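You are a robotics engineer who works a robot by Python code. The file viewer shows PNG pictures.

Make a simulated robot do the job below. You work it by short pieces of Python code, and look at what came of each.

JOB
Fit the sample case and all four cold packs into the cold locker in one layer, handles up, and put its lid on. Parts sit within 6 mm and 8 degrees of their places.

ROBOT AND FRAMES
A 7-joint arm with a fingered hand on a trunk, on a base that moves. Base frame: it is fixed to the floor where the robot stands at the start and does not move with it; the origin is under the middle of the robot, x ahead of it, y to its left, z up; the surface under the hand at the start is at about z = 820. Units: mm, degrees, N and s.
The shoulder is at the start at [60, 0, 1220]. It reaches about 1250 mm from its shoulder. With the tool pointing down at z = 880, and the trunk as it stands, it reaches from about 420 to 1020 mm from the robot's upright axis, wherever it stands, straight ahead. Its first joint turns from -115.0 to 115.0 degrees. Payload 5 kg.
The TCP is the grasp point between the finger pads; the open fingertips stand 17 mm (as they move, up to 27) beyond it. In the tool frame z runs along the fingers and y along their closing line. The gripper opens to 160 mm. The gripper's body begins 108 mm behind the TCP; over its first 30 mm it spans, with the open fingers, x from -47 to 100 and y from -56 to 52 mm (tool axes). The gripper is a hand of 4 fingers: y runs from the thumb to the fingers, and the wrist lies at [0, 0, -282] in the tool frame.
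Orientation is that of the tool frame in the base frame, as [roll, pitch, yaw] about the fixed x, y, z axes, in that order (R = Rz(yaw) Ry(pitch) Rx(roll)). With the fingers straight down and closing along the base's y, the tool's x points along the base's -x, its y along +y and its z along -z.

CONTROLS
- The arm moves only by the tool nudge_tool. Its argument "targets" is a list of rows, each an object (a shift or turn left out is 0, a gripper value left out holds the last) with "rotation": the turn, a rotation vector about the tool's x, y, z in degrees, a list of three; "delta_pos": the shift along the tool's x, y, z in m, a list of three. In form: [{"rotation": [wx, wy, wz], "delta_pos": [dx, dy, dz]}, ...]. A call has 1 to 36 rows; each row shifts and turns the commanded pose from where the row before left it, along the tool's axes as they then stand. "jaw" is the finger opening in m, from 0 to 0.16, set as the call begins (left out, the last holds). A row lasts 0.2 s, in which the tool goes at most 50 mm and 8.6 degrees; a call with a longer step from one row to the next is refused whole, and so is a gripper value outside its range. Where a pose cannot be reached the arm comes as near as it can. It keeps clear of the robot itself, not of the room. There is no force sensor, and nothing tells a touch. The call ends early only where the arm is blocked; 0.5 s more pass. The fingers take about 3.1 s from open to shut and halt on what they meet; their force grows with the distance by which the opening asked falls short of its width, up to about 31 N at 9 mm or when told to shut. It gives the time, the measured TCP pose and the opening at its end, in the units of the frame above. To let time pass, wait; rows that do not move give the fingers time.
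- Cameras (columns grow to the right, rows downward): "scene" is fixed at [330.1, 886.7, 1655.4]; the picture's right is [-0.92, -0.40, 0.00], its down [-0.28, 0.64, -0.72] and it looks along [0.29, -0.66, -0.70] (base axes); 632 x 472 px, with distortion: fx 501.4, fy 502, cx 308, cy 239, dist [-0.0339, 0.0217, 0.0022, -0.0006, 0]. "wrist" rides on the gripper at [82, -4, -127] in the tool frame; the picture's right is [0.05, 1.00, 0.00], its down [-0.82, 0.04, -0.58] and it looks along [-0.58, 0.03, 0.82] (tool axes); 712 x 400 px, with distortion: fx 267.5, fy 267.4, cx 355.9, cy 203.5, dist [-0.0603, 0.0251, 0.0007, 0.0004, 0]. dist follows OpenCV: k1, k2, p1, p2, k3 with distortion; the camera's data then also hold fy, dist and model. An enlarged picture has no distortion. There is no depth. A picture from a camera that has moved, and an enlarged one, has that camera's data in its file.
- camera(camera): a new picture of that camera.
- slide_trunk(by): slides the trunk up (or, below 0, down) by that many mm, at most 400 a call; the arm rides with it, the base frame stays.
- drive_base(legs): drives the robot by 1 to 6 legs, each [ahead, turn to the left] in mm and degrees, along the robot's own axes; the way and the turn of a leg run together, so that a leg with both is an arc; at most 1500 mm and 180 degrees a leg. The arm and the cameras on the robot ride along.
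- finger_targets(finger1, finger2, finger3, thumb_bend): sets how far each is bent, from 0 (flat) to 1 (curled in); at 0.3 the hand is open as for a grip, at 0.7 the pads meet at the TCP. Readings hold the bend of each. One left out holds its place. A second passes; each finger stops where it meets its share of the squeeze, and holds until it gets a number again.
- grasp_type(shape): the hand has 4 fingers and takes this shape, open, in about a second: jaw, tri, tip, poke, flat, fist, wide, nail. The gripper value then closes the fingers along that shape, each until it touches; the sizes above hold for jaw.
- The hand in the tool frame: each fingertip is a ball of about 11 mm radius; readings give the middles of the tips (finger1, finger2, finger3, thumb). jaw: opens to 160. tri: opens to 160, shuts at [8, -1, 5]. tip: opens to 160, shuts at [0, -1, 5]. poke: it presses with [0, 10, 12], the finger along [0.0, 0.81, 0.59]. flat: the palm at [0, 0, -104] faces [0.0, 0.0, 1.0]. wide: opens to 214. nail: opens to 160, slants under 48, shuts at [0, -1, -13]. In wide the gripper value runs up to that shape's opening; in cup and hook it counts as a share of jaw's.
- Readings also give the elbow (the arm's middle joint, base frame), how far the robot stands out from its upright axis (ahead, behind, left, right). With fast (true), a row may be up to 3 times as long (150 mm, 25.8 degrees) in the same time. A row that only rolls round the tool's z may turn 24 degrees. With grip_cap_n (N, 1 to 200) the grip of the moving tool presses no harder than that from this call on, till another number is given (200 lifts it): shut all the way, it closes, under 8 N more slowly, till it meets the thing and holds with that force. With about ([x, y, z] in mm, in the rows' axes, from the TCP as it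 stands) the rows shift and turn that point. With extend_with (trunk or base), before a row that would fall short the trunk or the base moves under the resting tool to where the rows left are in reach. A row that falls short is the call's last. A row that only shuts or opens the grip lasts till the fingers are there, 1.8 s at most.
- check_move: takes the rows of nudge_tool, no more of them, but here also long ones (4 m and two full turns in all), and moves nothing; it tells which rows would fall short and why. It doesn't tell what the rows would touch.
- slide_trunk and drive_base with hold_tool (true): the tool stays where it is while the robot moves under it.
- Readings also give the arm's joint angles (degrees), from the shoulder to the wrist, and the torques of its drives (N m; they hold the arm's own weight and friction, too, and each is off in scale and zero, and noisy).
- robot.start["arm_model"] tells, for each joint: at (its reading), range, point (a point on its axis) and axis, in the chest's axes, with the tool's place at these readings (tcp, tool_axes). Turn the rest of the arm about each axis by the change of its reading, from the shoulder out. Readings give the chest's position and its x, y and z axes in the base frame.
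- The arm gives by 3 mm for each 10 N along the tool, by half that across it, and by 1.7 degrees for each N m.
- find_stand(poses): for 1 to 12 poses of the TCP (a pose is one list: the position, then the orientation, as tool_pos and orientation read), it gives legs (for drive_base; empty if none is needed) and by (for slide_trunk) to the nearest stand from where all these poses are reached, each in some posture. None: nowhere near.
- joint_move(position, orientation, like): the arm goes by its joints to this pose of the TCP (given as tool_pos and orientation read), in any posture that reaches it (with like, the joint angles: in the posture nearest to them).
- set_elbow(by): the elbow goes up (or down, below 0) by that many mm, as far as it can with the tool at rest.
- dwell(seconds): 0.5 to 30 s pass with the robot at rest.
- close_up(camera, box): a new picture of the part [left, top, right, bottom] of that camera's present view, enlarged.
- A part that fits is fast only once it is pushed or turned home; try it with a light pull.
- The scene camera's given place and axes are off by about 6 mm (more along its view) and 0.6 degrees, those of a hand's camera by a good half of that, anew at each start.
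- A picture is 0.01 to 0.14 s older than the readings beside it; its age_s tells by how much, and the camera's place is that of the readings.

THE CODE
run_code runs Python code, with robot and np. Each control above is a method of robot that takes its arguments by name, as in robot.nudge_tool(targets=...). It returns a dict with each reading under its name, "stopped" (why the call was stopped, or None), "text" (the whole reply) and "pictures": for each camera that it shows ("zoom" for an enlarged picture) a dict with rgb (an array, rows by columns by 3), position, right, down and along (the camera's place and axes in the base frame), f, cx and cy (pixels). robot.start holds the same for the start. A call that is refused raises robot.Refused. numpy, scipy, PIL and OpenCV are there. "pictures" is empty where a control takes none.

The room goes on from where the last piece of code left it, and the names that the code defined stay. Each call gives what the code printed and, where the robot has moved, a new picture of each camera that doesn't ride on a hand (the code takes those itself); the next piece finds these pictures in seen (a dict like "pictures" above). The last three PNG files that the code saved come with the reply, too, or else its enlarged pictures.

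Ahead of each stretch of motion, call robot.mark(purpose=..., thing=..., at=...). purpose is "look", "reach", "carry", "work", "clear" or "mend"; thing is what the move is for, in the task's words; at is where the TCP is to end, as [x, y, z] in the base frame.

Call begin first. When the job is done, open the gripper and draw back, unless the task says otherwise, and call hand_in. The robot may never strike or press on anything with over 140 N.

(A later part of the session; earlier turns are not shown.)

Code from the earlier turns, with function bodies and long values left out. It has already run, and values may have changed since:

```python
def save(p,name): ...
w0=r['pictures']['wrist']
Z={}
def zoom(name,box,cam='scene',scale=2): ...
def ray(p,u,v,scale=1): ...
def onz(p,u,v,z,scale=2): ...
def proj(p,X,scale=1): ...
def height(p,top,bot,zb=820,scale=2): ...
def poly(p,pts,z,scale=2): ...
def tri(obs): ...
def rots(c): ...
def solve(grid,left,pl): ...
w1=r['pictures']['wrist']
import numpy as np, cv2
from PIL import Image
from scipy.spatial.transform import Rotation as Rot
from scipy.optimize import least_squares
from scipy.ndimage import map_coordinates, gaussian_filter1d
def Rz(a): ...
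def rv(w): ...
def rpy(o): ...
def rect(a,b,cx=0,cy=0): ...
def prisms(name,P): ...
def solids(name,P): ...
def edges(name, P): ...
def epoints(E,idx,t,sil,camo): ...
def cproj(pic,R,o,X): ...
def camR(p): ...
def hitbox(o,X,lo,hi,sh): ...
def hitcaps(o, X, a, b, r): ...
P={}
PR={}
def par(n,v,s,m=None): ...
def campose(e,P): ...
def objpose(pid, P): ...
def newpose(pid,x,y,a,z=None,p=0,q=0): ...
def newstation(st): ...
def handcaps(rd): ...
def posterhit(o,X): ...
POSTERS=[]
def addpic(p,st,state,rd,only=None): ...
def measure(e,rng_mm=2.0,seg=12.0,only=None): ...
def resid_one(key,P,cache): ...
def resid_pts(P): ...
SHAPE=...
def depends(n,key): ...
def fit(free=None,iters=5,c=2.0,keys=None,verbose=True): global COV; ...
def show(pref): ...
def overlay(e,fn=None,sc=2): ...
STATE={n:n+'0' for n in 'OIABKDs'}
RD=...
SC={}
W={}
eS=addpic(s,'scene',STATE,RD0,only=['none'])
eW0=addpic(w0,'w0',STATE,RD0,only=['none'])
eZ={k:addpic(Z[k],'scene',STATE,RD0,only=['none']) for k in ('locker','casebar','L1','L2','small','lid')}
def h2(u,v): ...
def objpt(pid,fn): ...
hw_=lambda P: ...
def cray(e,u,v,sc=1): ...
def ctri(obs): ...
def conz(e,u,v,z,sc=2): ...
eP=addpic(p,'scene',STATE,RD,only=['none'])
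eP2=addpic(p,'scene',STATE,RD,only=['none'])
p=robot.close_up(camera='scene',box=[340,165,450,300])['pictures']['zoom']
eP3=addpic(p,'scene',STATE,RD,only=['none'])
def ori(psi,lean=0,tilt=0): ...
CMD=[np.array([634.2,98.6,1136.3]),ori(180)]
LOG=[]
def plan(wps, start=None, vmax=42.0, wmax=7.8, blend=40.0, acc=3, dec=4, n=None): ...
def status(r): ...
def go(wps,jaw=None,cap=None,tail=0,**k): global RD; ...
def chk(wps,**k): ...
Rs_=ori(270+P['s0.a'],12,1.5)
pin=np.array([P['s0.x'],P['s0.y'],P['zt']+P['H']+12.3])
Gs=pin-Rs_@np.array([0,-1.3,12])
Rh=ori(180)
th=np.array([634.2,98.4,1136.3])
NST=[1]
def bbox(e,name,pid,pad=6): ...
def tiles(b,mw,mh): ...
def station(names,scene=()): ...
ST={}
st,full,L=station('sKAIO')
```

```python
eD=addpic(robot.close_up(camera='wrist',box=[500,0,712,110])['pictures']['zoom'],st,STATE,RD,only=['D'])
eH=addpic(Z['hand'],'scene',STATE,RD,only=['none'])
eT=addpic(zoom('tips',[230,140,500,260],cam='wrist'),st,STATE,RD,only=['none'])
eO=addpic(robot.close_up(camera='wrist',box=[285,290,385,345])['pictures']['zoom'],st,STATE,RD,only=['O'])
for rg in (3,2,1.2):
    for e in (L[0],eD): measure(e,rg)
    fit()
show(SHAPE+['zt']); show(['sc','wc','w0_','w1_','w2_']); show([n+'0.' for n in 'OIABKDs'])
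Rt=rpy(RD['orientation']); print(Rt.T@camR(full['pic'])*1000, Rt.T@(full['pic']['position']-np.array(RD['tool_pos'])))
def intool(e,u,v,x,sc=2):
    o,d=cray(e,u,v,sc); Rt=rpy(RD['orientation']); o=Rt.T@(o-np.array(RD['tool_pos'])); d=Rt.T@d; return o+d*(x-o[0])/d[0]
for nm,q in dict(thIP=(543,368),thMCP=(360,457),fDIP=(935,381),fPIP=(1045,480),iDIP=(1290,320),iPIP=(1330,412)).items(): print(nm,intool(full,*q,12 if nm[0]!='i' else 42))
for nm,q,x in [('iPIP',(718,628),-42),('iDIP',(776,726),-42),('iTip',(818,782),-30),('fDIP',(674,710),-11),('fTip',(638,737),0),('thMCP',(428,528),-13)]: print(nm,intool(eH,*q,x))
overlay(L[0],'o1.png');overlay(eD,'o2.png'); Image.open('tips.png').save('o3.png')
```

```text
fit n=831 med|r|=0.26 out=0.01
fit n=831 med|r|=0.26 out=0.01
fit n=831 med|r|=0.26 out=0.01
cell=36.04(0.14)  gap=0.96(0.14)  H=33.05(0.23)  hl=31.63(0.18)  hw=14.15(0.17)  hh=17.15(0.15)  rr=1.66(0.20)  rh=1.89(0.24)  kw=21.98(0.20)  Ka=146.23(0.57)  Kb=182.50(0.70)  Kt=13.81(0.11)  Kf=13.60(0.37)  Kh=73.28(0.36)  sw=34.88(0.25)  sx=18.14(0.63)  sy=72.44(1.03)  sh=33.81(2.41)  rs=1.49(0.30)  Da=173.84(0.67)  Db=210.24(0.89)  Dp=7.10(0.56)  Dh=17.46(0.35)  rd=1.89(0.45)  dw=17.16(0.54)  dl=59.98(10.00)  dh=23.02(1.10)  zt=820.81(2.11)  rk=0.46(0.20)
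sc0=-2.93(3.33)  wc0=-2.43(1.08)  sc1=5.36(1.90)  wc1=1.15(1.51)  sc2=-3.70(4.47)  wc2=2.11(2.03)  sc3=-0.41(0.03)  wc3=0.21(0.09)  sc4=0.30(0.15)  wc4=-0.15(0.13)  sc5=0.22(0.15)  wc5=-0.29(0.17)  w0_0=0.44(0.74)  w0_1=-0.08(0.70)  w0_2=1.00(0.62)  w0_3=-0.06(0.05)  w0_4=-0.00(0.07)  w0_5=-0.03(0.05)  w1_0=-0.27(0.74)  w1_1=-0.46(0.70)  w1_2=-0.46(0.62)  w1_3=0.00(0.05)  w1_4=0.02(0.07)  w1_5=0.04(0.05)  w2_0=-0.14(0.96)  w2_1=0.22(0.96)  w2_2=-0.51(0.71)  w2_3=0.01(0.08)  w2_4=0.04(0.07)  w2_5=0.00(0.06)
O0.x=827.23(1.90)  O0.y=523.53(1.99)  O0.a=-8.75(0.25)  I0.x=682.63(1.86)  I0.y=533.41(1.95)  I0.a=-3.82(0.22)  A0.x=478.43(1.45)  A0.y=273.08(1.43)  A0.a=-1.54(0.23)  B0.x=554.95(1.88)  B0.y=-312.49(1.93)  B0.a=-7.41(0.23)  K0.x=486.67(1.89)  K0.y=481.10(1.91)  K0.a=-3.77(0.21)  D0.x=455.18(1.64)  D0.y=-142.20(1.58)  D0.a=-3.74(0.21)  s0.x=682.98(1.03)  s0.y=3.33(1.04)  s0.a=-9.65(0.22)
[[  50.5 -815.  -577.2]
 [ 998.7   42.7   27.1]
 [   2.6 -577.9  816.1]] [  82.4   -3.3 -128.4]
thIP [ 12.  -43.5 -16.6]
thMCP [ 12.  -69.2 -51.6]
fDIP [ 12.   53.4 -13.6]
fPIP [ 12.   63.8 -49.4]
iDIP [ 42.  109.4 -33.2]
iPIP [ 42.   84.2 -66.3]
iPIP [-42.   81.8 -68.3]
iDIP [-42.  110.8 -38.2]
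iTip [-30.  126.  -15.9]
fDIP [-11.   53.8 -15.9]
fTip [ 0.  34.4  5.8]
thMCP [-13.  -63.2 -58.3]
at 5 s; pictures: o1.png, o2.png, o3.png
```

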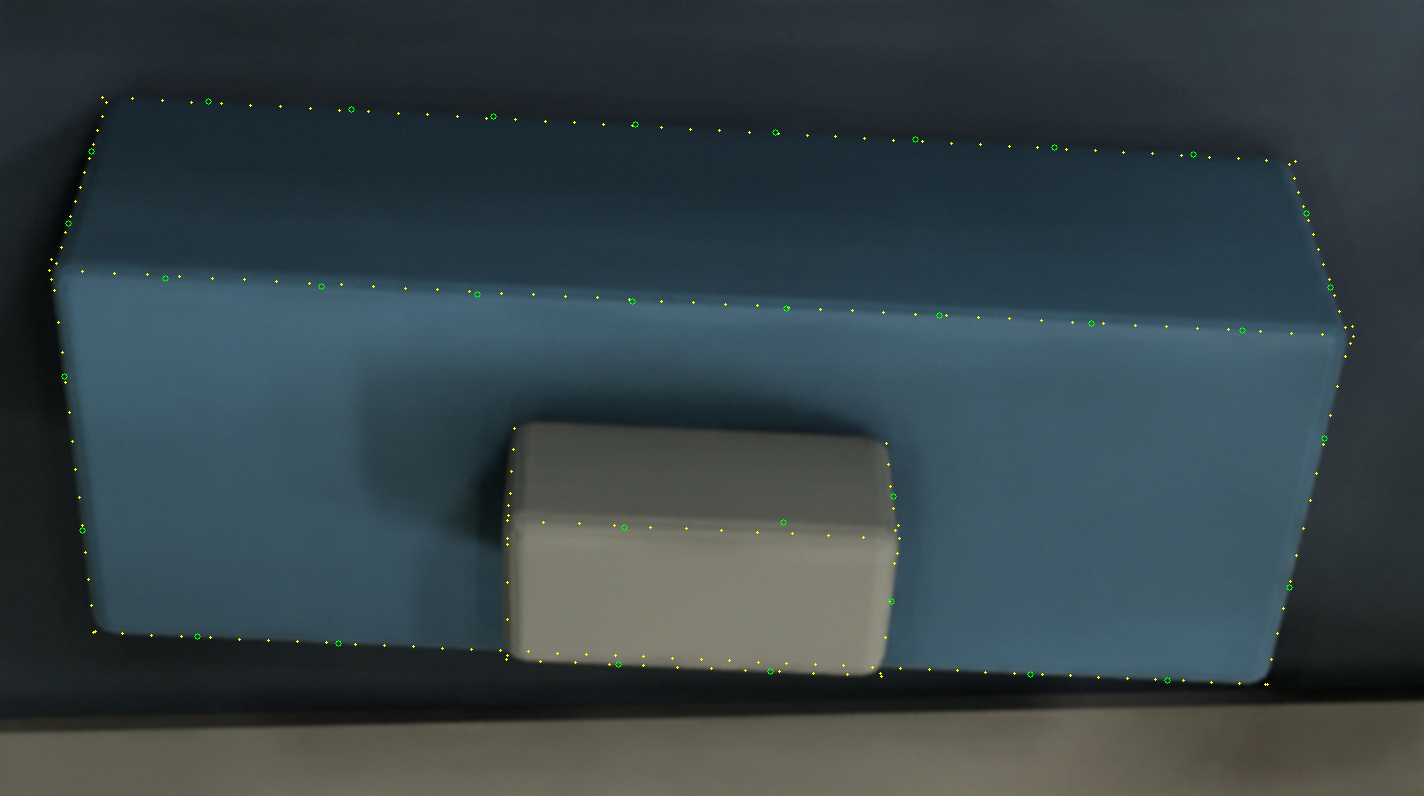

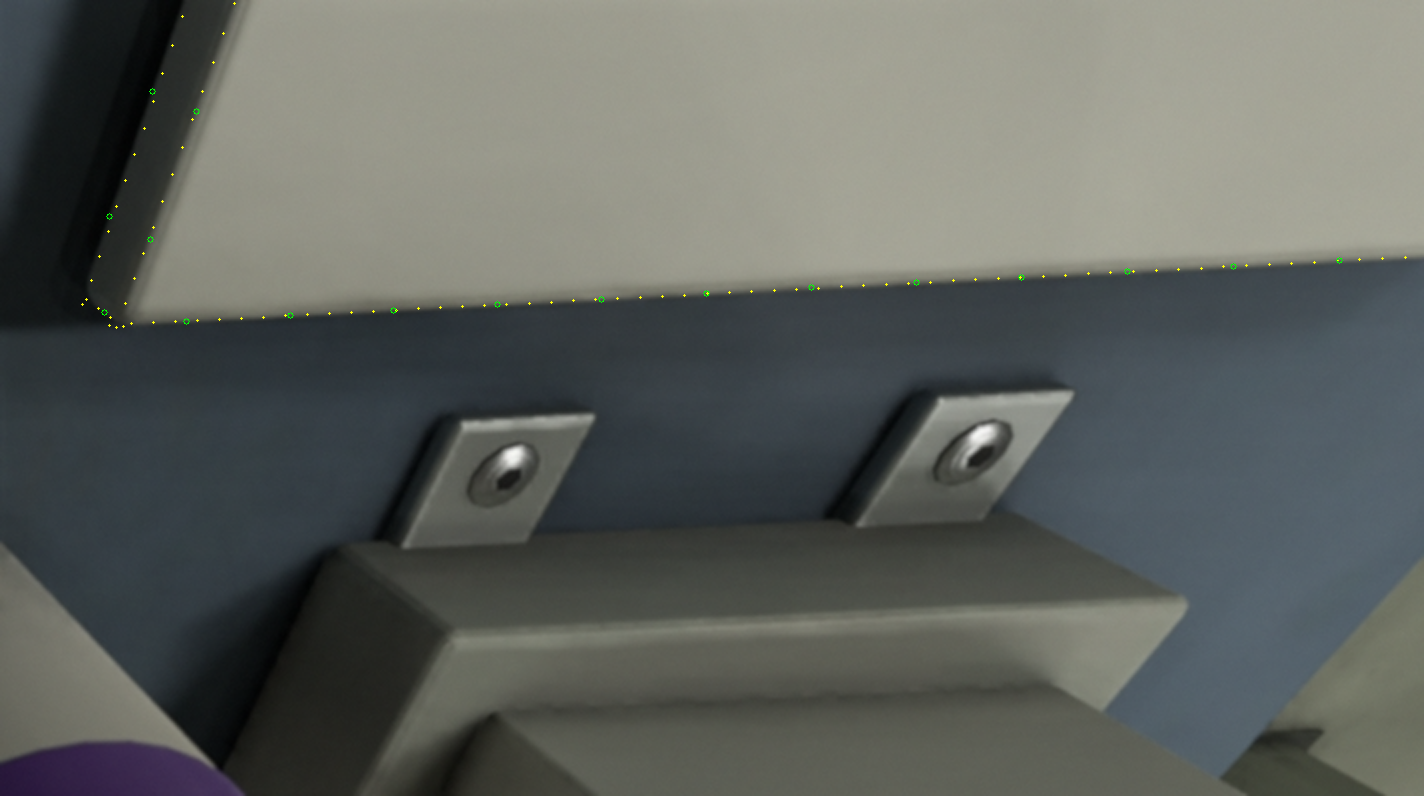

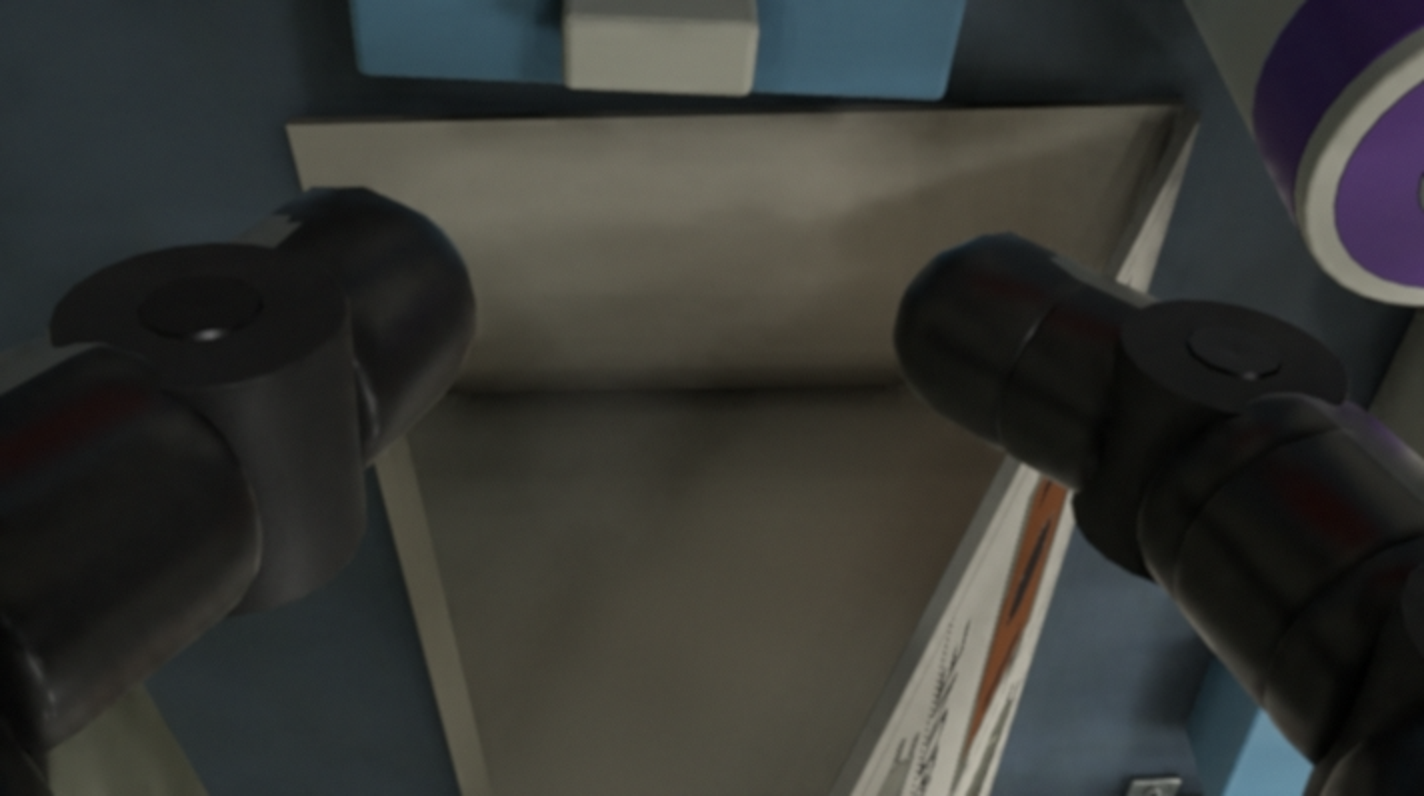

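```python
MR=[];MT=[]
for p_,rd in [(w0,robot.start),(w1,dict(orientation=[-179.9,0,-180],tool_pos=[634.2,98.4,1136.3])),(full['pic'],RD)]:
    Rt=rpy(rd['orientation']); MR.append(Rt.T@camR(p_)); MT.append(Rt.T@(p_['position']-np.array(rd['tool_pos'])))
MNT=[Rot.from_matrix(np.array(MR)).mean().as_matrix(),np.array([82,-4,-127.4])]
def stprior(st,p_,rd):
    Rt=rpy(rd['orientation']); dt=np.array(rd['tool_pos'])+Rt@MNT[1]-p_['position']; dw=np.degrees(Rot.from_matrix(Rt@MNT[0]@camR(p_).T).as_rotvec())
    for i,v in enumerate(np.r_[dt,dw]): PR['%s_%d'%(st,i)]=(v/2,0.5 if i<3 else 0.07)
stprior('w0',w0,robot.start); stprior('w1',w1,dict(orientation=[-179.9,0,-180],tool_pos=[634.2,98.4,1136.3])); stprior('w2',full['pic'],RD)
def mount(P):
    g=[P['wc%d'%i] for i in range(6)]; return MNT[0]@rv(g[3:]), MNT[1]+MNT[0]@np.array(g[:3])
def toolpose(st,P=P):
    R,o=campose(ST[st]['full'],P); Rm,tm=mount(P); Rt=R@Rm.T; return Rt,o-Rt@tm
# silhouette of the tips
def arc(e,c,r,angs):
    img=e['pic']['rgb'].astype(np.float32); out=[]
    for a in np.radians(angs):
        ss=np.arange(r-14,r+14,0.25); d=np.array([np.cos(a),np.sin(a)]); G=np.array(c)+ss[:,None]*d
        prof=np.stack([map_coordinates(img[:,:,k],[G[:,1],G[:,0]],order=1) for k in range(3)],1)
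        g=np.linalg.norm(gaussian_filter1d(prof,5,axis=0,order=1),axis=1); out.append(G[np.argmax(g)])
    return np.array(out)
aT=arc(eT,(176,155),61,np.arange(-60,36,8)); aF=arc(eT,(497,166),50,np.arange(125,250,8))
Rm,tm=mount(P); print('mount',tm)
for A_,c0 in ((aT,RD['fingertips'][3]),(aF,RD['fingertips'][1])):
    D=np.c_[(A_-[eT['pic']['cx'],eT['pic']['cy']])/eT['pic']['f'],np.ones(len(A_))]; D/=np.linalg.norm(D,axis=1)[:,None]; D=D@Rm.T
    dist=lambda c: np.linalg.norm(np.cross(D,c-tm),axis=1)
    print('dist from read centre',dist(np.array(c0)))
    f=least_squares(lambda x: dist(np.array([0,x[0],x[1]]))-x[2],[c0[1],c0[2],12]); print(c0,f.x,np.round(f.fun,2).tolist())
```

```text
mount [  79.7   -6.3 -126.3]
dist from read centre [13.6 13.7 13.5 13.4 13.3 13.2 13.1 13.  12.9 12.7 12.3  9.9]
[-0.7, -36.3, 4.0] [-34.1   7.7  10.2] [0.3, 0.2, -0.07, -0.27, -0.29, -0.28, -0.23, 0.08, 0.31, 0.63, 0.69, -1.06]
dist from read centre [ 9.6  9.2  8.9  8.9  9.   9.1  9.3  9.4  9.3  9.4  9.6  9.6  9.7 10.
 10.2 10.2]
[-0.1, 32.7, 6.1] [33.8  6.9 10.2] [0.26, 0.01, -0.23, -0.22, -0.08, 0.03, 0.16, 0.16, 0.01, 0.0, 0.02, -0.07, -0.08, 0.02, 0.07, -0.05]
at 5 s; pictures: none, as the robot has not moved
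```

```python
fit(); show(['zt','s0.','wc','w2_'])
def grasp_pose(pid,psi_off,lean,tilt,gap=0.5,top=None):
    Ro,to=objpose(pid,P); R=ori(P[pid+'.a']+psi_off,lean,tilt)
    top=P['H'] if top is None else top
    t=to+[0,0,top+13+gap]-R@np.array([0,0,4.2])
    t[2]=to[2]+top+13+gap-(R@np.array([0,-29,4.2]))[2]
    return t,R
def tocmd(t,R,st):
    Rt,tt=toolpose(st); c,Rc=ST[st]['cmd']
    return t+(c-tt), R@Rt.T@Rc
def fingers(**k):
    global RD
    r=robot.finger_targets(**k); RD=r; status(r); return r
_station=station
def station(names,scene=()):
    st,full,L=_station(names,scene); stprior(st,full['pic'],RD)
    for i in range(6): P['%s_%d'%(st,i)]=PR['%s_%d'%(st,i)][0]
    return st,full,L
def handcaps(rd):
    R=rpy(rd['orientation']); t=np.array(rd['tool_pos']); C=[]
    for k,tp in enumerate(rd['fingertips']):
        tp=np.array(tp); x=tp[0]
        if k<3:
            y=tp[1]; dip=np.array([x,np.interp(y,[11,33,90,125],[36,53.5,92,110]),np.interp(y,[11,33,90,125],[-9,-15,-22,-36])])
            pip=np.array([x,np.interp(y,[11,33,90,125],[56,63.5,78,83]),np.interp(y,[11,33,90,125],[-42,-50,-60,-67])]); base=np.array([x,36,-104.])
            C+=[(base,pip,17),(pip,dip,15.5),(dip,tp,14)]
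        else:
            y=tp[1]; ip=np.array([x,np.interp(y,[-93,-36,-13],[-85,-44,-27]),-18.]); mc=np.array([x,np.interp(y,[-93,-36,-13],[-80,-67,-58]),-54.]); base=np.array([x,-35,-104.])
            C+=[(base,mc,21),(mc,ip,19),(ip,tp,17)]
    C+=[(np.array([0,0,-150.]),np.array([0,0,-450.]),62)]
    return [(t+R@a,t+R@b,r) for a,b,r in C]
G,RG=grasp_pose('s0',270,12,2.5,gap=1.0); print(G); tgt=tocmd(G,RG,'w2'); print(tgt[0])
robot.mark(purpose='reach',thing='short cold pack',at=G.round(0).tolist())
fingers(finger1=0.7,finger3=0.7)
```

```text
fit n=831 med|r|=0.26 out=0.01
zt=820.84(2.06)  wc0=-2.45(0.82)  wc1=1.33(1.42)  wc2=2.38(1.84)  wc3=0.20(0.08)  wc4=-0.12(0.13)  wc5=-0.29(0.17)  s0.x=683.09(0.67)  s0.y=3.74(0.68)  s0.a=-9.64(0.22)  w2_0=0.35(0.49)  w2_1=0.32(0.49)  w2_2=-0.66(0.42)  w2_3=0.01(0.07)  w2_4=0.10(0.06)  w2_5=0.04(0.05)
[683.1   2.8 873.2]
[683.9   4.2 876.8]
t 6.7 pos [679.1, -18.7, 961.9] err [-0.4 -1.1 -4.2] rot err [0.0, 0.0, -0.08] open 99.3 stopped None
  tips [[30.1, 74.4, 12.7], [-0.1, 32.7, 6.1], [-29.4, 74.6, 13.2], [-0.2, -35.7, 4.2]] bend [0.37, 0.59, 0.37, 0.58]
  q [37.1, 43.7, 39.3, 110.1, -23.8, 36.8, -157.3] tq [-0.52, -32.44, 9.26, -8.82, 0.32, -0.22, -0.18] elbow [370.2, -201.5, 1558.8] chest [-0.7, -1.1, 1222.8]
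at 7 s; pictures: scene
```

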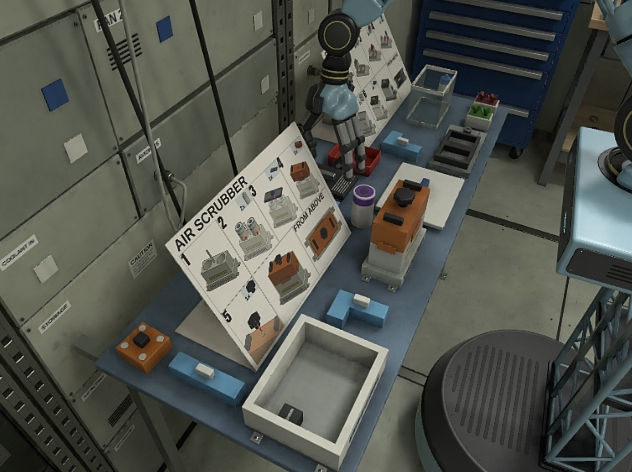

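```python
fingers(finger1=0.4,finger2=0.58,thumb_bend=0.58)
```

```text
t 8.0 pos [679.1, -18.8, 961.9] err [-0.4 -1.2 -4.2] rot err [0.0, 0.0, -0.08] open 104.1 stopped None
  tips [[29.5, 77.7, 7.4], [0.4, 36.4, 6.3], [-29.8, 20.3, 13.5], [0.1, -38.8, 3.6]] bend [0.37, 0.57, 0.63, 0.57]
  q [37.1, 43.7, 39.3, 110.1, -23.8, 36.8, -157.3] tq [-0.77, -32.69, 9.15, -8.85, 0.34, -0.25, -0.23] elbow [370.2, -201.5, 1558.8] chest [-0.7, -1.1, 1222.8]
at 8 s; pictures: scene
```

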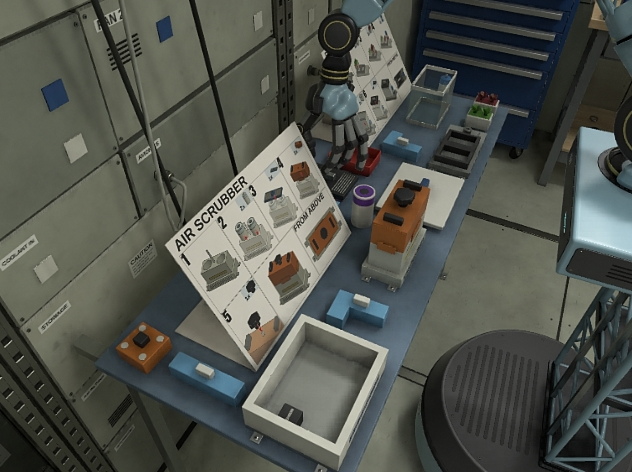

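```python
eH2=addpic(zoom('hand',[290,80,395,200]),'scene',STATE,RD,only=['none'])
print(conz(eZ['small'],638,500,916),conz(eZ['small'],909,510,916))
print(ctri([(eZ['small'],773,500,2),(W['wsmall'],603,45,2),(full,1031,313,2)]))
st,full,L=station('s'); overlay(full,'o1.png');None
```

```text
[590.6  16.4 916. ] [541.5  -1.4 916. ]
(array([566.2,   5.8, 915.5]), [0.5, 0.7, 0.3])
at 8 s; pictures: hand.png, o1.png
```

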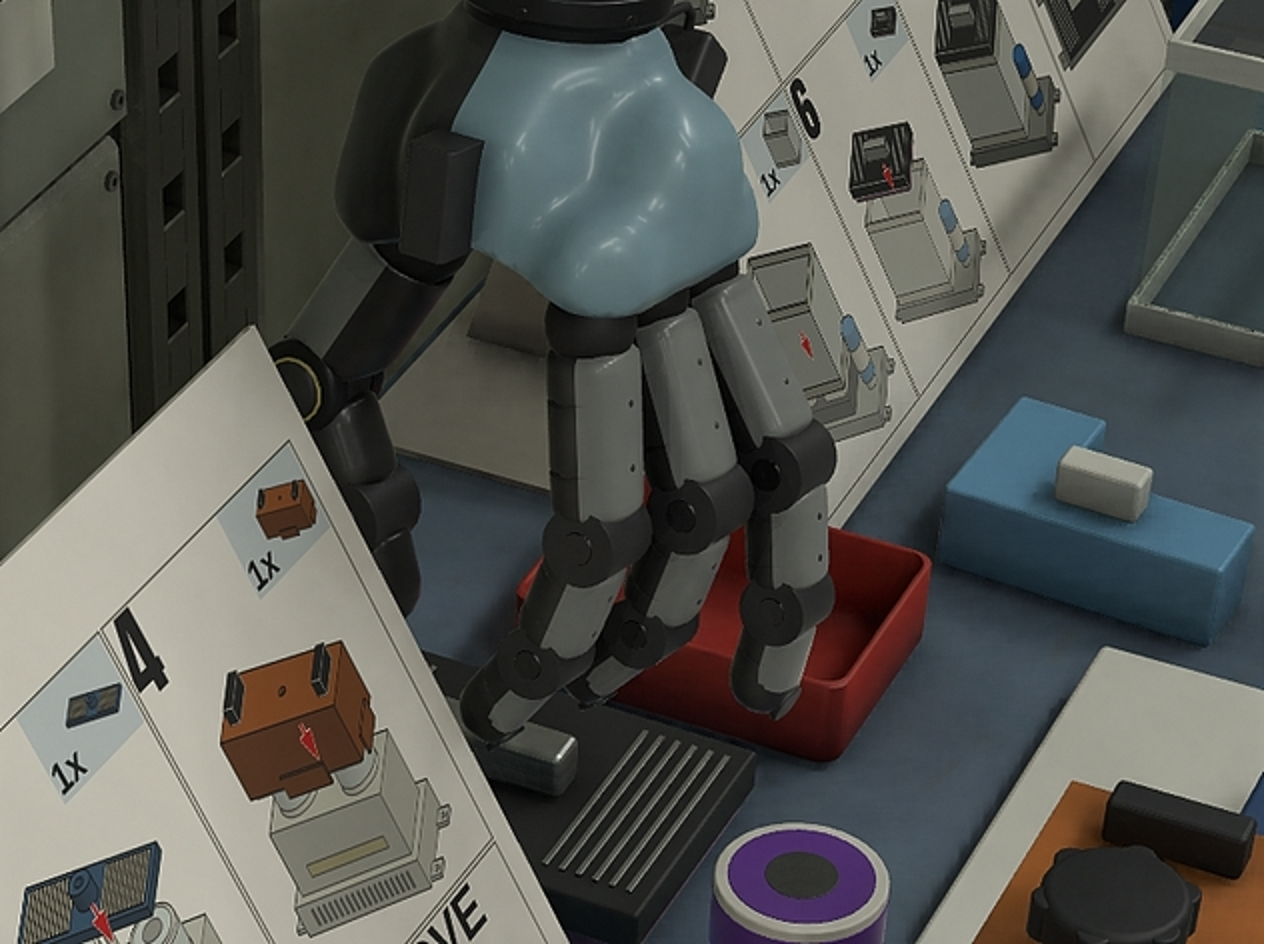

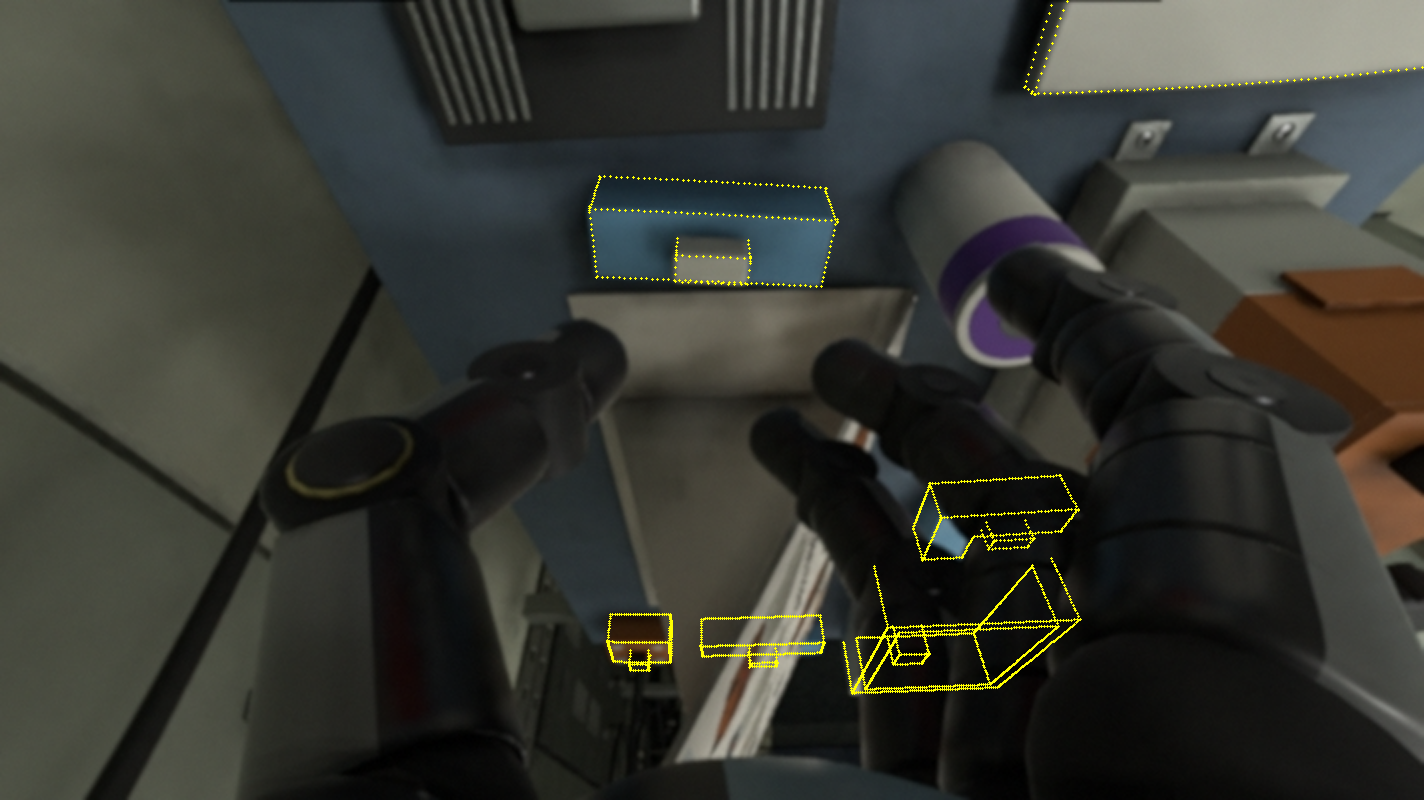

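```python
r=robot.finger_targets(finger1=0.56)
G,RG=grasp_pose('s0',270,12,2.5,gap=1.2); tgt=tocmd(G,RG,'w2')
r=go([tgt],vmax=25,dec=4)
st,full,L=station('s'); print(st,len(L))
for rg in (2.5,1.2):
    for e in L: measure(e,rg)
    fit()
show(['zt','s0.','wc',st+'_']); Rt,tt=toolpose(st); G,RG=grasp_pose('s0',270,12,2.5,gap=1.2); print('true',tt,'want',G,'rot',np.degrees(Rot.from_matrix(Rt@RG.T).as_rotvec()).round(2).tolist())
overlay(full,'o1.png');overlay(L[0],'o2.png');None
```

```text
rows 7
t 10.7 pos [683.7, 4.1, 873.1] err [-0.2 -0.1 -3.9] rot err [-0.02, -0.14, -0.14] open 68.2 stopped None
  tips [[29.7, 38.9, 6.5], [0.4, 36.4, 6.3], [-30.3, 11.2, 6.0], [-0.6, -38.1, 4.4]] bend [0.56, 0.57, 0.7, 0.57]
  q [31.1, 51.5, 34.0, 108.5, -28.1, 30.3, -153.4] tq [-1.52, -33.38, 8.47, -6.08, 0.2, -0.27, -0.17] elbow [424.9, -195.3, 1504.9] chest [-1.1, -1.9, 1223.9]
[]
w4 1
fit n=852 med|r|=0.26 out=0.01
fit n=852 med|r|=0.26 out=0.01
zt=820.90(2.03)  wc0=-2.46(0.77)  wc1=1.41(1.41)  wc2=2.75(1.69)  wc3=0.20(0.08)  wc4=-0.12(0.13)  wc5=-0.30(0.17)  s0.x=683.26(0.59)  s0.y=3.81(0.58)  s0.a=-9.64(0.22)  w4_0=-0.72(0.39)  w4_1=0.03(0.39)  w4_2=-1.31(0.41)  w4_3=0.04(0.07)  w4_4=0.07(0.07)  w4_5=0.04(0.07)
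true [684.4   4.2 874.2] want [683.3   2.9 873.4] rot [0.01, -0.38, -0.24]
at 11 s; pictures: scene, o1.png, o2.png
```

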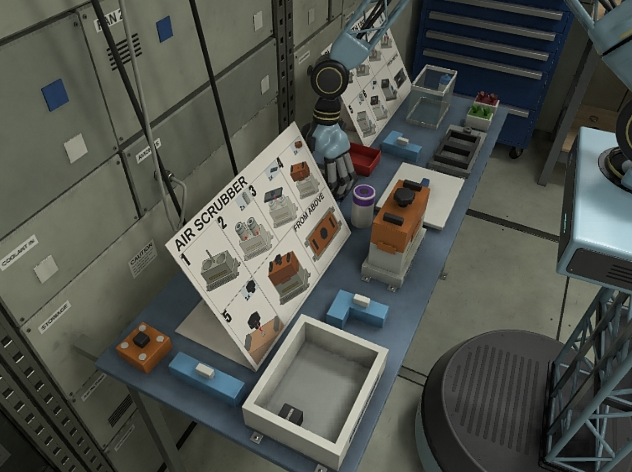

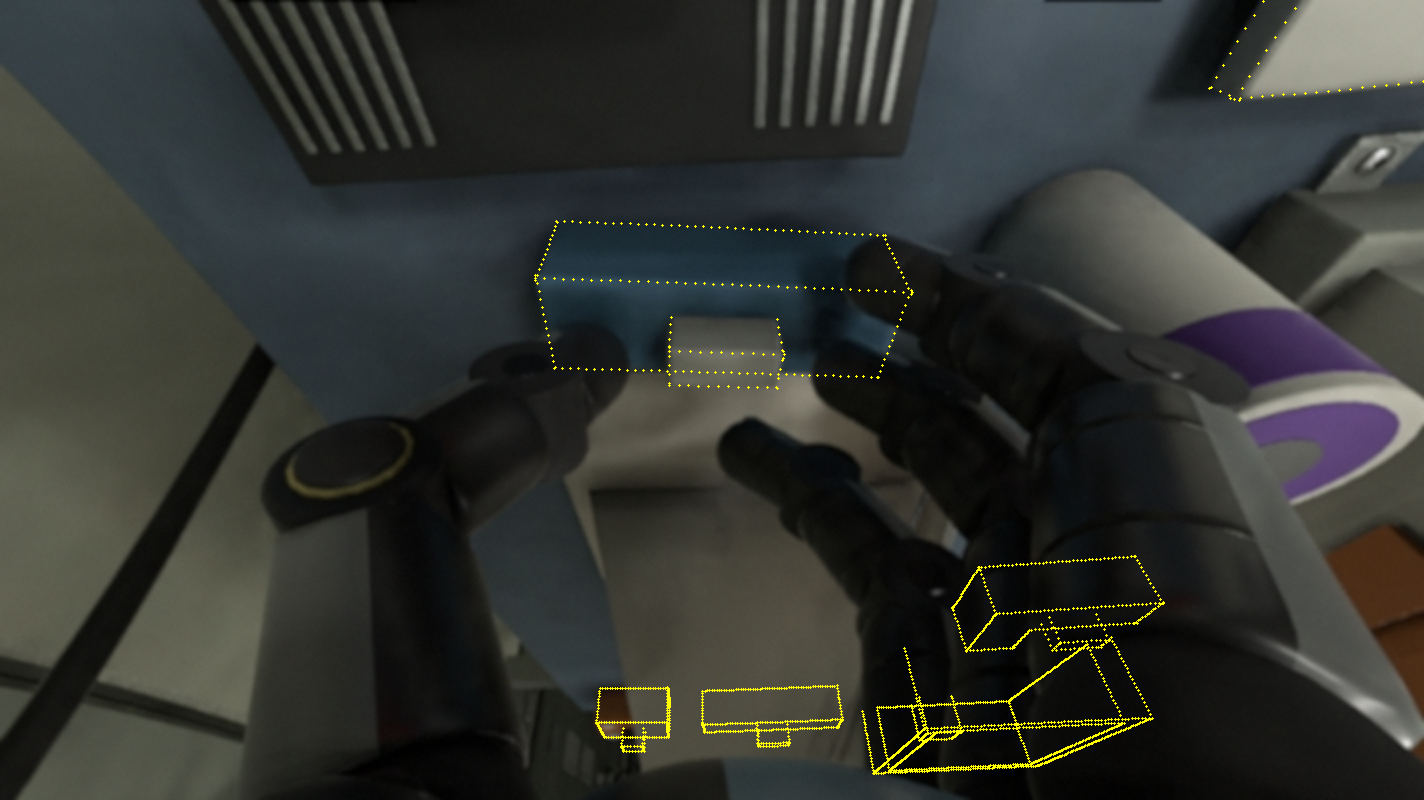

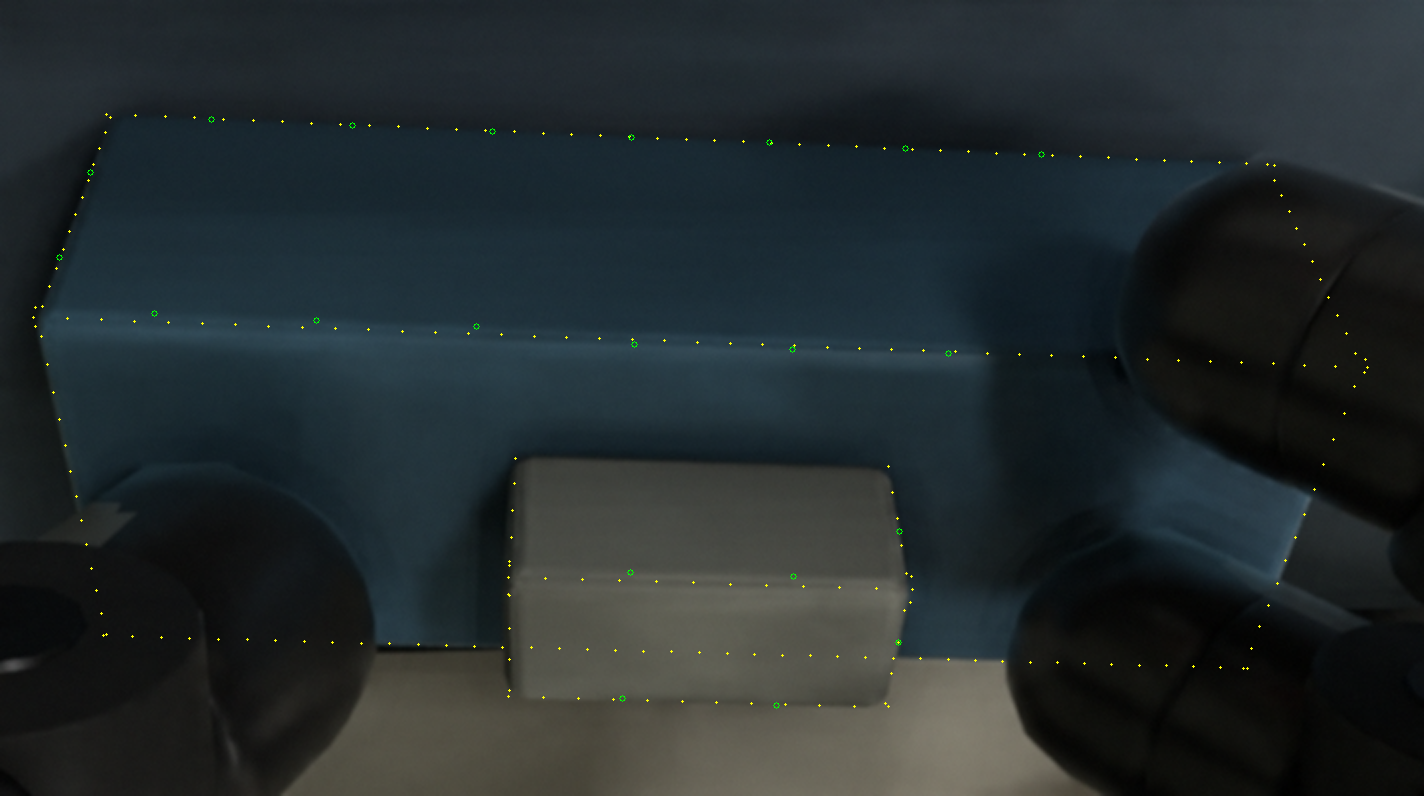

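```python
G,RG=grasp_pose('s0',270,12,2.5,gap=0.5); tgt=tocmd(G,RG,'w4'); print(tgt[0]-CMD[0])
r=go([tgt],n=1)
r=fingers(finger2=0.7,thumb_bend=0.7)
newpose('s1',P['s0.x'],P['s0.y'],P['s0.a'],P['zt']); STATE['s']='s1'
st,full,L=station('s'); print(st,len(L))
for rg in (2.5,1.2):
    for e in L: measure(e,rg)
    fit(free=lambda n:n.startswith('s1.') or n.startswith(st+'_'))
show(['s0.','s1.',st+'_']); Rt,tt=toolpose(st); print(tt)
def inhand(st,pid):
    Rt,tt=toolpose(st); Ro,to=objpose(pid,P); return Rt.T@Ro, Rt.T@(to-tt)
Rh,th=inhand(st,'s1'); print('top centre in tool',th+Rh@[0,0,P['H']])
overlay(full,'o1.png');overlay(L[0],'o2.png');None
```

```text
[-1.1 -1.3 -1.4]
rows 1
t 11.4 pos [684.5, 3.6, 875.6] err [1.7 0.8 0. ] rot err [0.06, -0.72, 0.28] open 68.4 stopped None
  tips [[29.7, 38.9, 6.5], [0.4, 36.4, 6.3], [-30.3, 11.2, 6.0], [-0.3, -38.7, 3.6]] bend [0.56, 0.57, 0.7, 0.57]
  q [31.6, 51.5, 34.3, 108.5, -28.3, 30.4, -154.1] tq [0.41, -31.56, 6.08, -5.55, -0.05, 0.0, -0.08] elbow [424.2, -195.9, 1504.5] chest [-1.4, -1.8, 1223.9]
[]
t 12.4 pos [684.5, 3.7, 877.5] err [1.7 0.9 1.9] rot err [0.14, -0.83, 0.16] open 58.3 stopped None
  tips [[29.7, 38.9, 6.5], [0.0, 24.4, 9.7], [-30.3, 11.2, 6.0], [0.0, -27.9, 5.9]] bend [0.56, 0.62, 0.7, 0.65]
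  q [31.6, 51.3, 34.3, 108.6, -28.3, 30.3, -154.0] tq [-0.21, -29.32, 6.31, -5.65, 0.05, -0.16, -0.14] elbow [422.4, -195.1, 1506.5] chest [-0.9, -0.4, 1224.1]
w5 1
fit n=17 med|r|=0.39 out=0.00
fit n=18 med|r|=0.33 out=0.00
s0.x=683.26(0.00)  s0.y=3.81(0.00)  s0.a=-9.64(0.00)  s1.x=684.27(1.89)  s1.y=5.16(2.50)  s1.a=-9.11(0.97)  s1.z=819.68(5.44)  s1.p=0.48(1.72)  s1.q=0.19(1.54)  w5_0=0.74(0.50)  w5_1=0.67(0.50)  w5_2=0.80(0.50)  w5_3=0.06(0.07)  w5_4=0.06(0.07)  w5_5=-0.04(0.07)
[683.8   2.9 876.6]
top centre in tool [ 3.1 -1.  23.8]
at 12 s; pictures: scene, o1.png, o2.png
```

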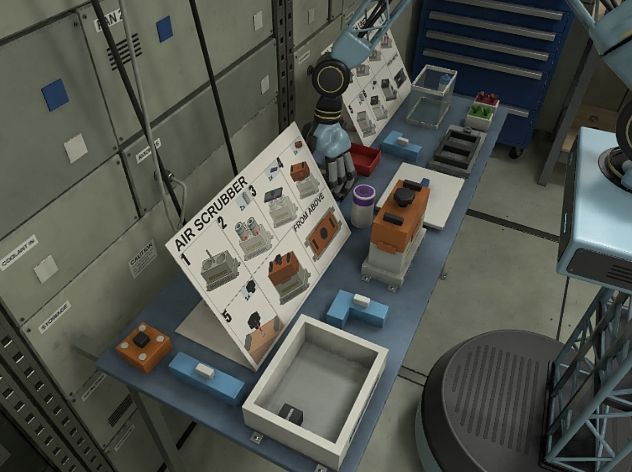

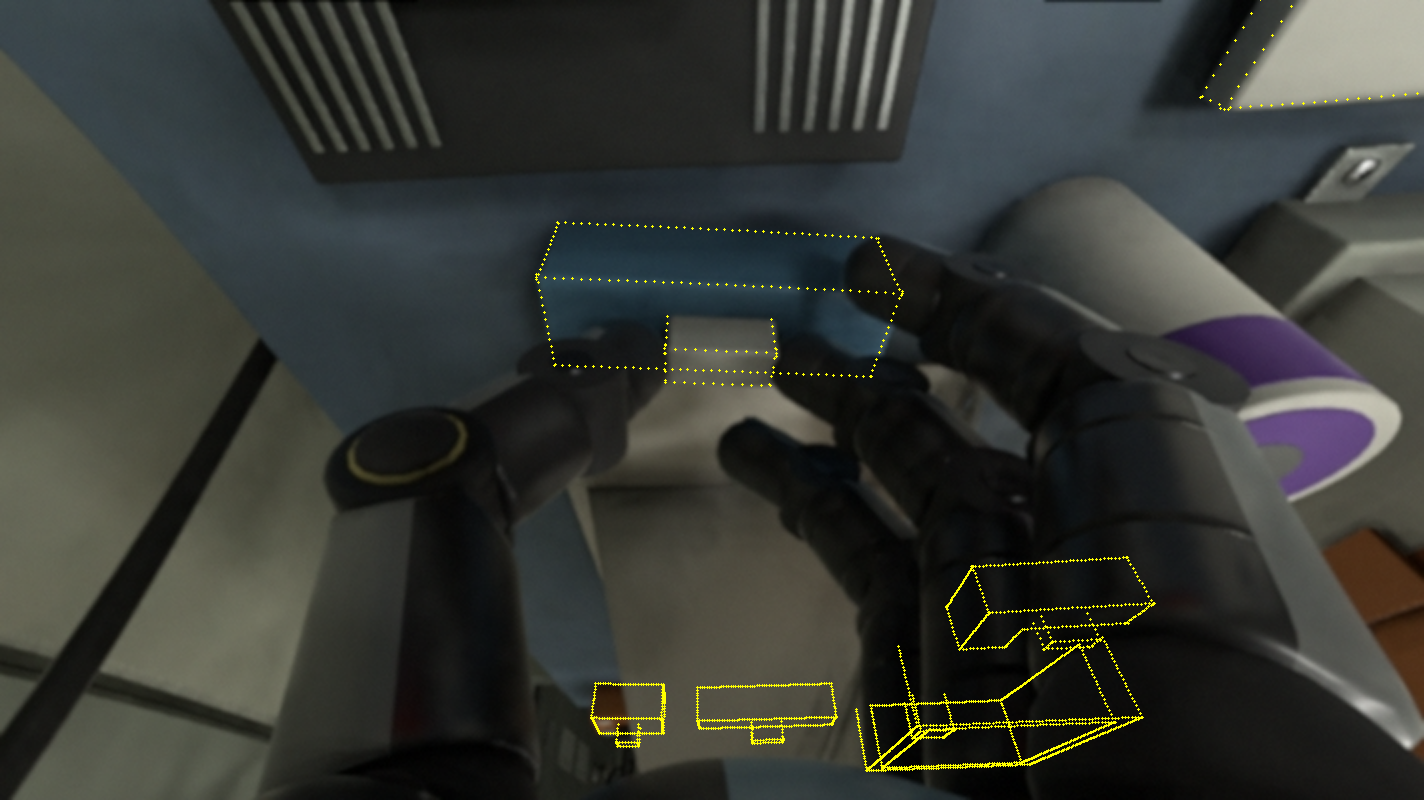

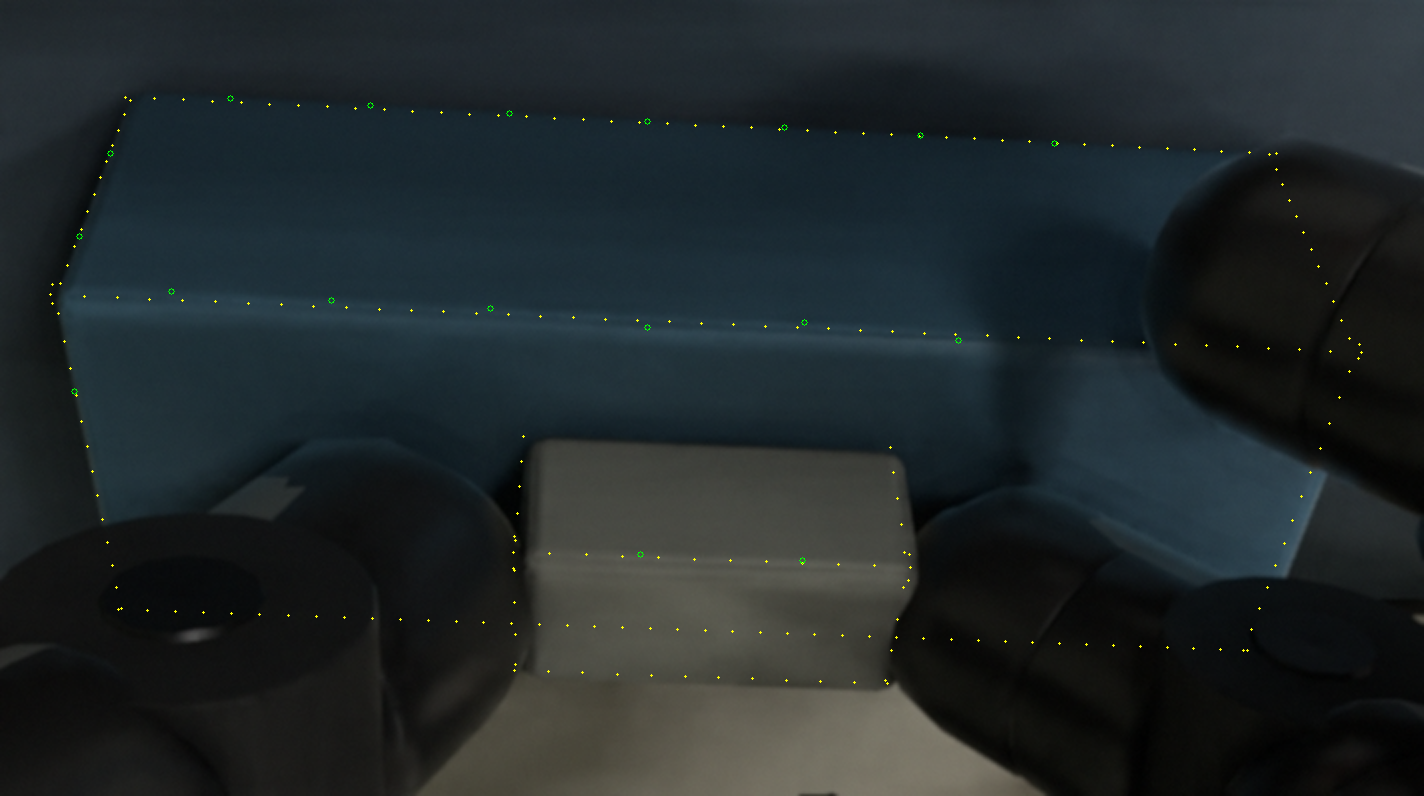

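```python
def handcaps(rd):
    R=rpy(rd['orientation']); t=np.array(rd['tool_pos']); C=[]
    for k,tp in enumerate(rd['fingertips']):
        tp=np.array(tp); x=tp[0]
        if k<3:
            y=tp[1]; dip=np.array([x,np.interp(y,[11,33,90,125],[36,53.5,92,110]),np.interp(y,[11,33,90,125],[-9,-15,-22,-36])])
            pip=np.array([x,np.interp(y,[11,33,90,125],[56,63.5,78,83]),np.interp(y,[11,33,90,125],[-42,-50,-60,-67])]); base=np.array([x,36,-104.])
            C+=[(base,pip,16),(pip,dip,14.5),(dip,tp,12)]
        else:
            y=tp[1]; ip=np.array([x,np.interp(y,[-93,-36,-13],[-85,-44,-27]),-18.]); mc=np.array([x,np.interp(y,[-93,-36,-13],[-80,-67,-58]),-54.]); base=np.array([x,-35,-104.])
            C+=[(base,mc,20),(mc,ip,18),(ip,tp,14.5)]
    C+=[(np.array([0,0,-150.]),np.array([0,0,-450.]),62)]
    return [(t+R@a,t+R@b,r) for a,b,r in C]
print('scrubber',ctri([(eZ['lid'],686,406,2),(full if False else ST['w2']['full'],1410,266,2)]),ctri([(eZ['lid'],357,310,2),(ST['w2']['full'],1281,271,2)]))
print(conz(eP3,668,858,821), conz(eP3,395,760,821))
o,d=cray(eP3,697,200,2)
for z in (990,1000,1010): print(o+d*(z-o[2])/d[2])
robot.mark(purpose='carry',thing='short cold pack',at=[500,408,888])
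R=CMD[1]; r=go([(CMD[0]-R[:,2]*100,R)],vmax=25,acc=4,dec=3)
Rh0,th0=Rh,th
def held(name,pid,rel,st):
    Rt,tt=toolpose(st); Ro=Rt@rel[0]; to=tt+Rt@rel[1]
    a=np.degrees(np.arctan2(Ro[1,0],Ro[0,0])); w=np.degrees(Rot.from_matrix(Ro@Rz(-a)).as_rotvec())
    newpose(pid,to[0],to[1],a,to[2],w[0],w[1]); STATE[name]=pid
def pose_from_rd(name,pid,rel):
    Rt=rpy(RD['orientation']); Ro=Rt@rel[0]; to=np.array(RD['tool_pos'])+Rt@rel[1]
    a=np.degrees(np.arctan2(Ro[1,0],Ro[0,0])); w=np.degrees(Rot.from_matrix(Ro@Rz(-a)).as_rotvec())
    newpose(pid,to[0],to[1],a,to[2],w[0],w[1]); STATE[name]=pid
pose_from_rd('s','s2',(Rh,th))
st,full,L=station('s'); print(st,len(L)); held('s','s2',(Rh,th),st)
for rg in (2.5,1.2):
    for e in L: measure(e,rg,seg=7)
    fit(free=lambda n:n.startswith('s2.'))
show(['s2.']); Rh,th=inhand(st,'s2'); print('top centre in tool',th+Rh@[0,0,P['H']])
print('tips in pack frame',[Rh.T@(np.array(q)-th)-[0,0,P['H']] for q in RD['fingertips']])
overlay(full,'o1.png');overlay(L[0],'o2.png');None
```

```text
scrubber (array([438. , -15.4, 933.5]), [21.6, 21.6]) (array([504.7, -25.1, 942. ]), [9.4, 9.4])
[421.1 173.2 821. ] [511.6 168.1 821. ]
[464.1  68.9 990. ]
[ 462.1   81.3 1000. ]
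[ 460.1   93.7 1010. ]
rows 8
t 14.5 pos [683.7, -17.8, 971.2] err [-0.4  0.7 -2.1] rot err [-0.11, 0.1, 0.25] open 55.3 stopped None
  tips [[29.7, 38.9, 6.5], [-0.1, 25.8, 11.2], [-30.3, 11.2, 6.0], [0.1, -24.4, 8.6]] bend [0.56, 0.61, 0.7, 0.69]
  q [37.8, 44.3, 40.9, 108.3, -24.1, 39.9, -157.2] tq [-0.92, -33.15, 9.53, -9.58, 0.4, -0.12, -0.18] elbow [370.0, -205.8, 1554.4] chest [0.7, -0.2, 1223.3]
[]
w6 1
fit n=31 med|r|=0.15 out=0.00
fit n=38 med|r|=0.35 out=0.11
s2.x=679.00(0.39)  s2.y=-14.98(0.61)  s2.a=-7.84(0.57)  s2.z=910.18(1.25)  s2.p=-1.85(0.94)  s2.q=3.79(0.77)
top centre in tool [ 2.   2.1 27.8]
tips in pack frame [array([-37.5, -31.5,  13.4]), array([-23.9,  -1.7,  16.4]), array([-9.1, 26.1, 29. ]), array([26.2, -3.3, 19.4])]
at 14 s; pictures: scene, o1.png, o2.png
```

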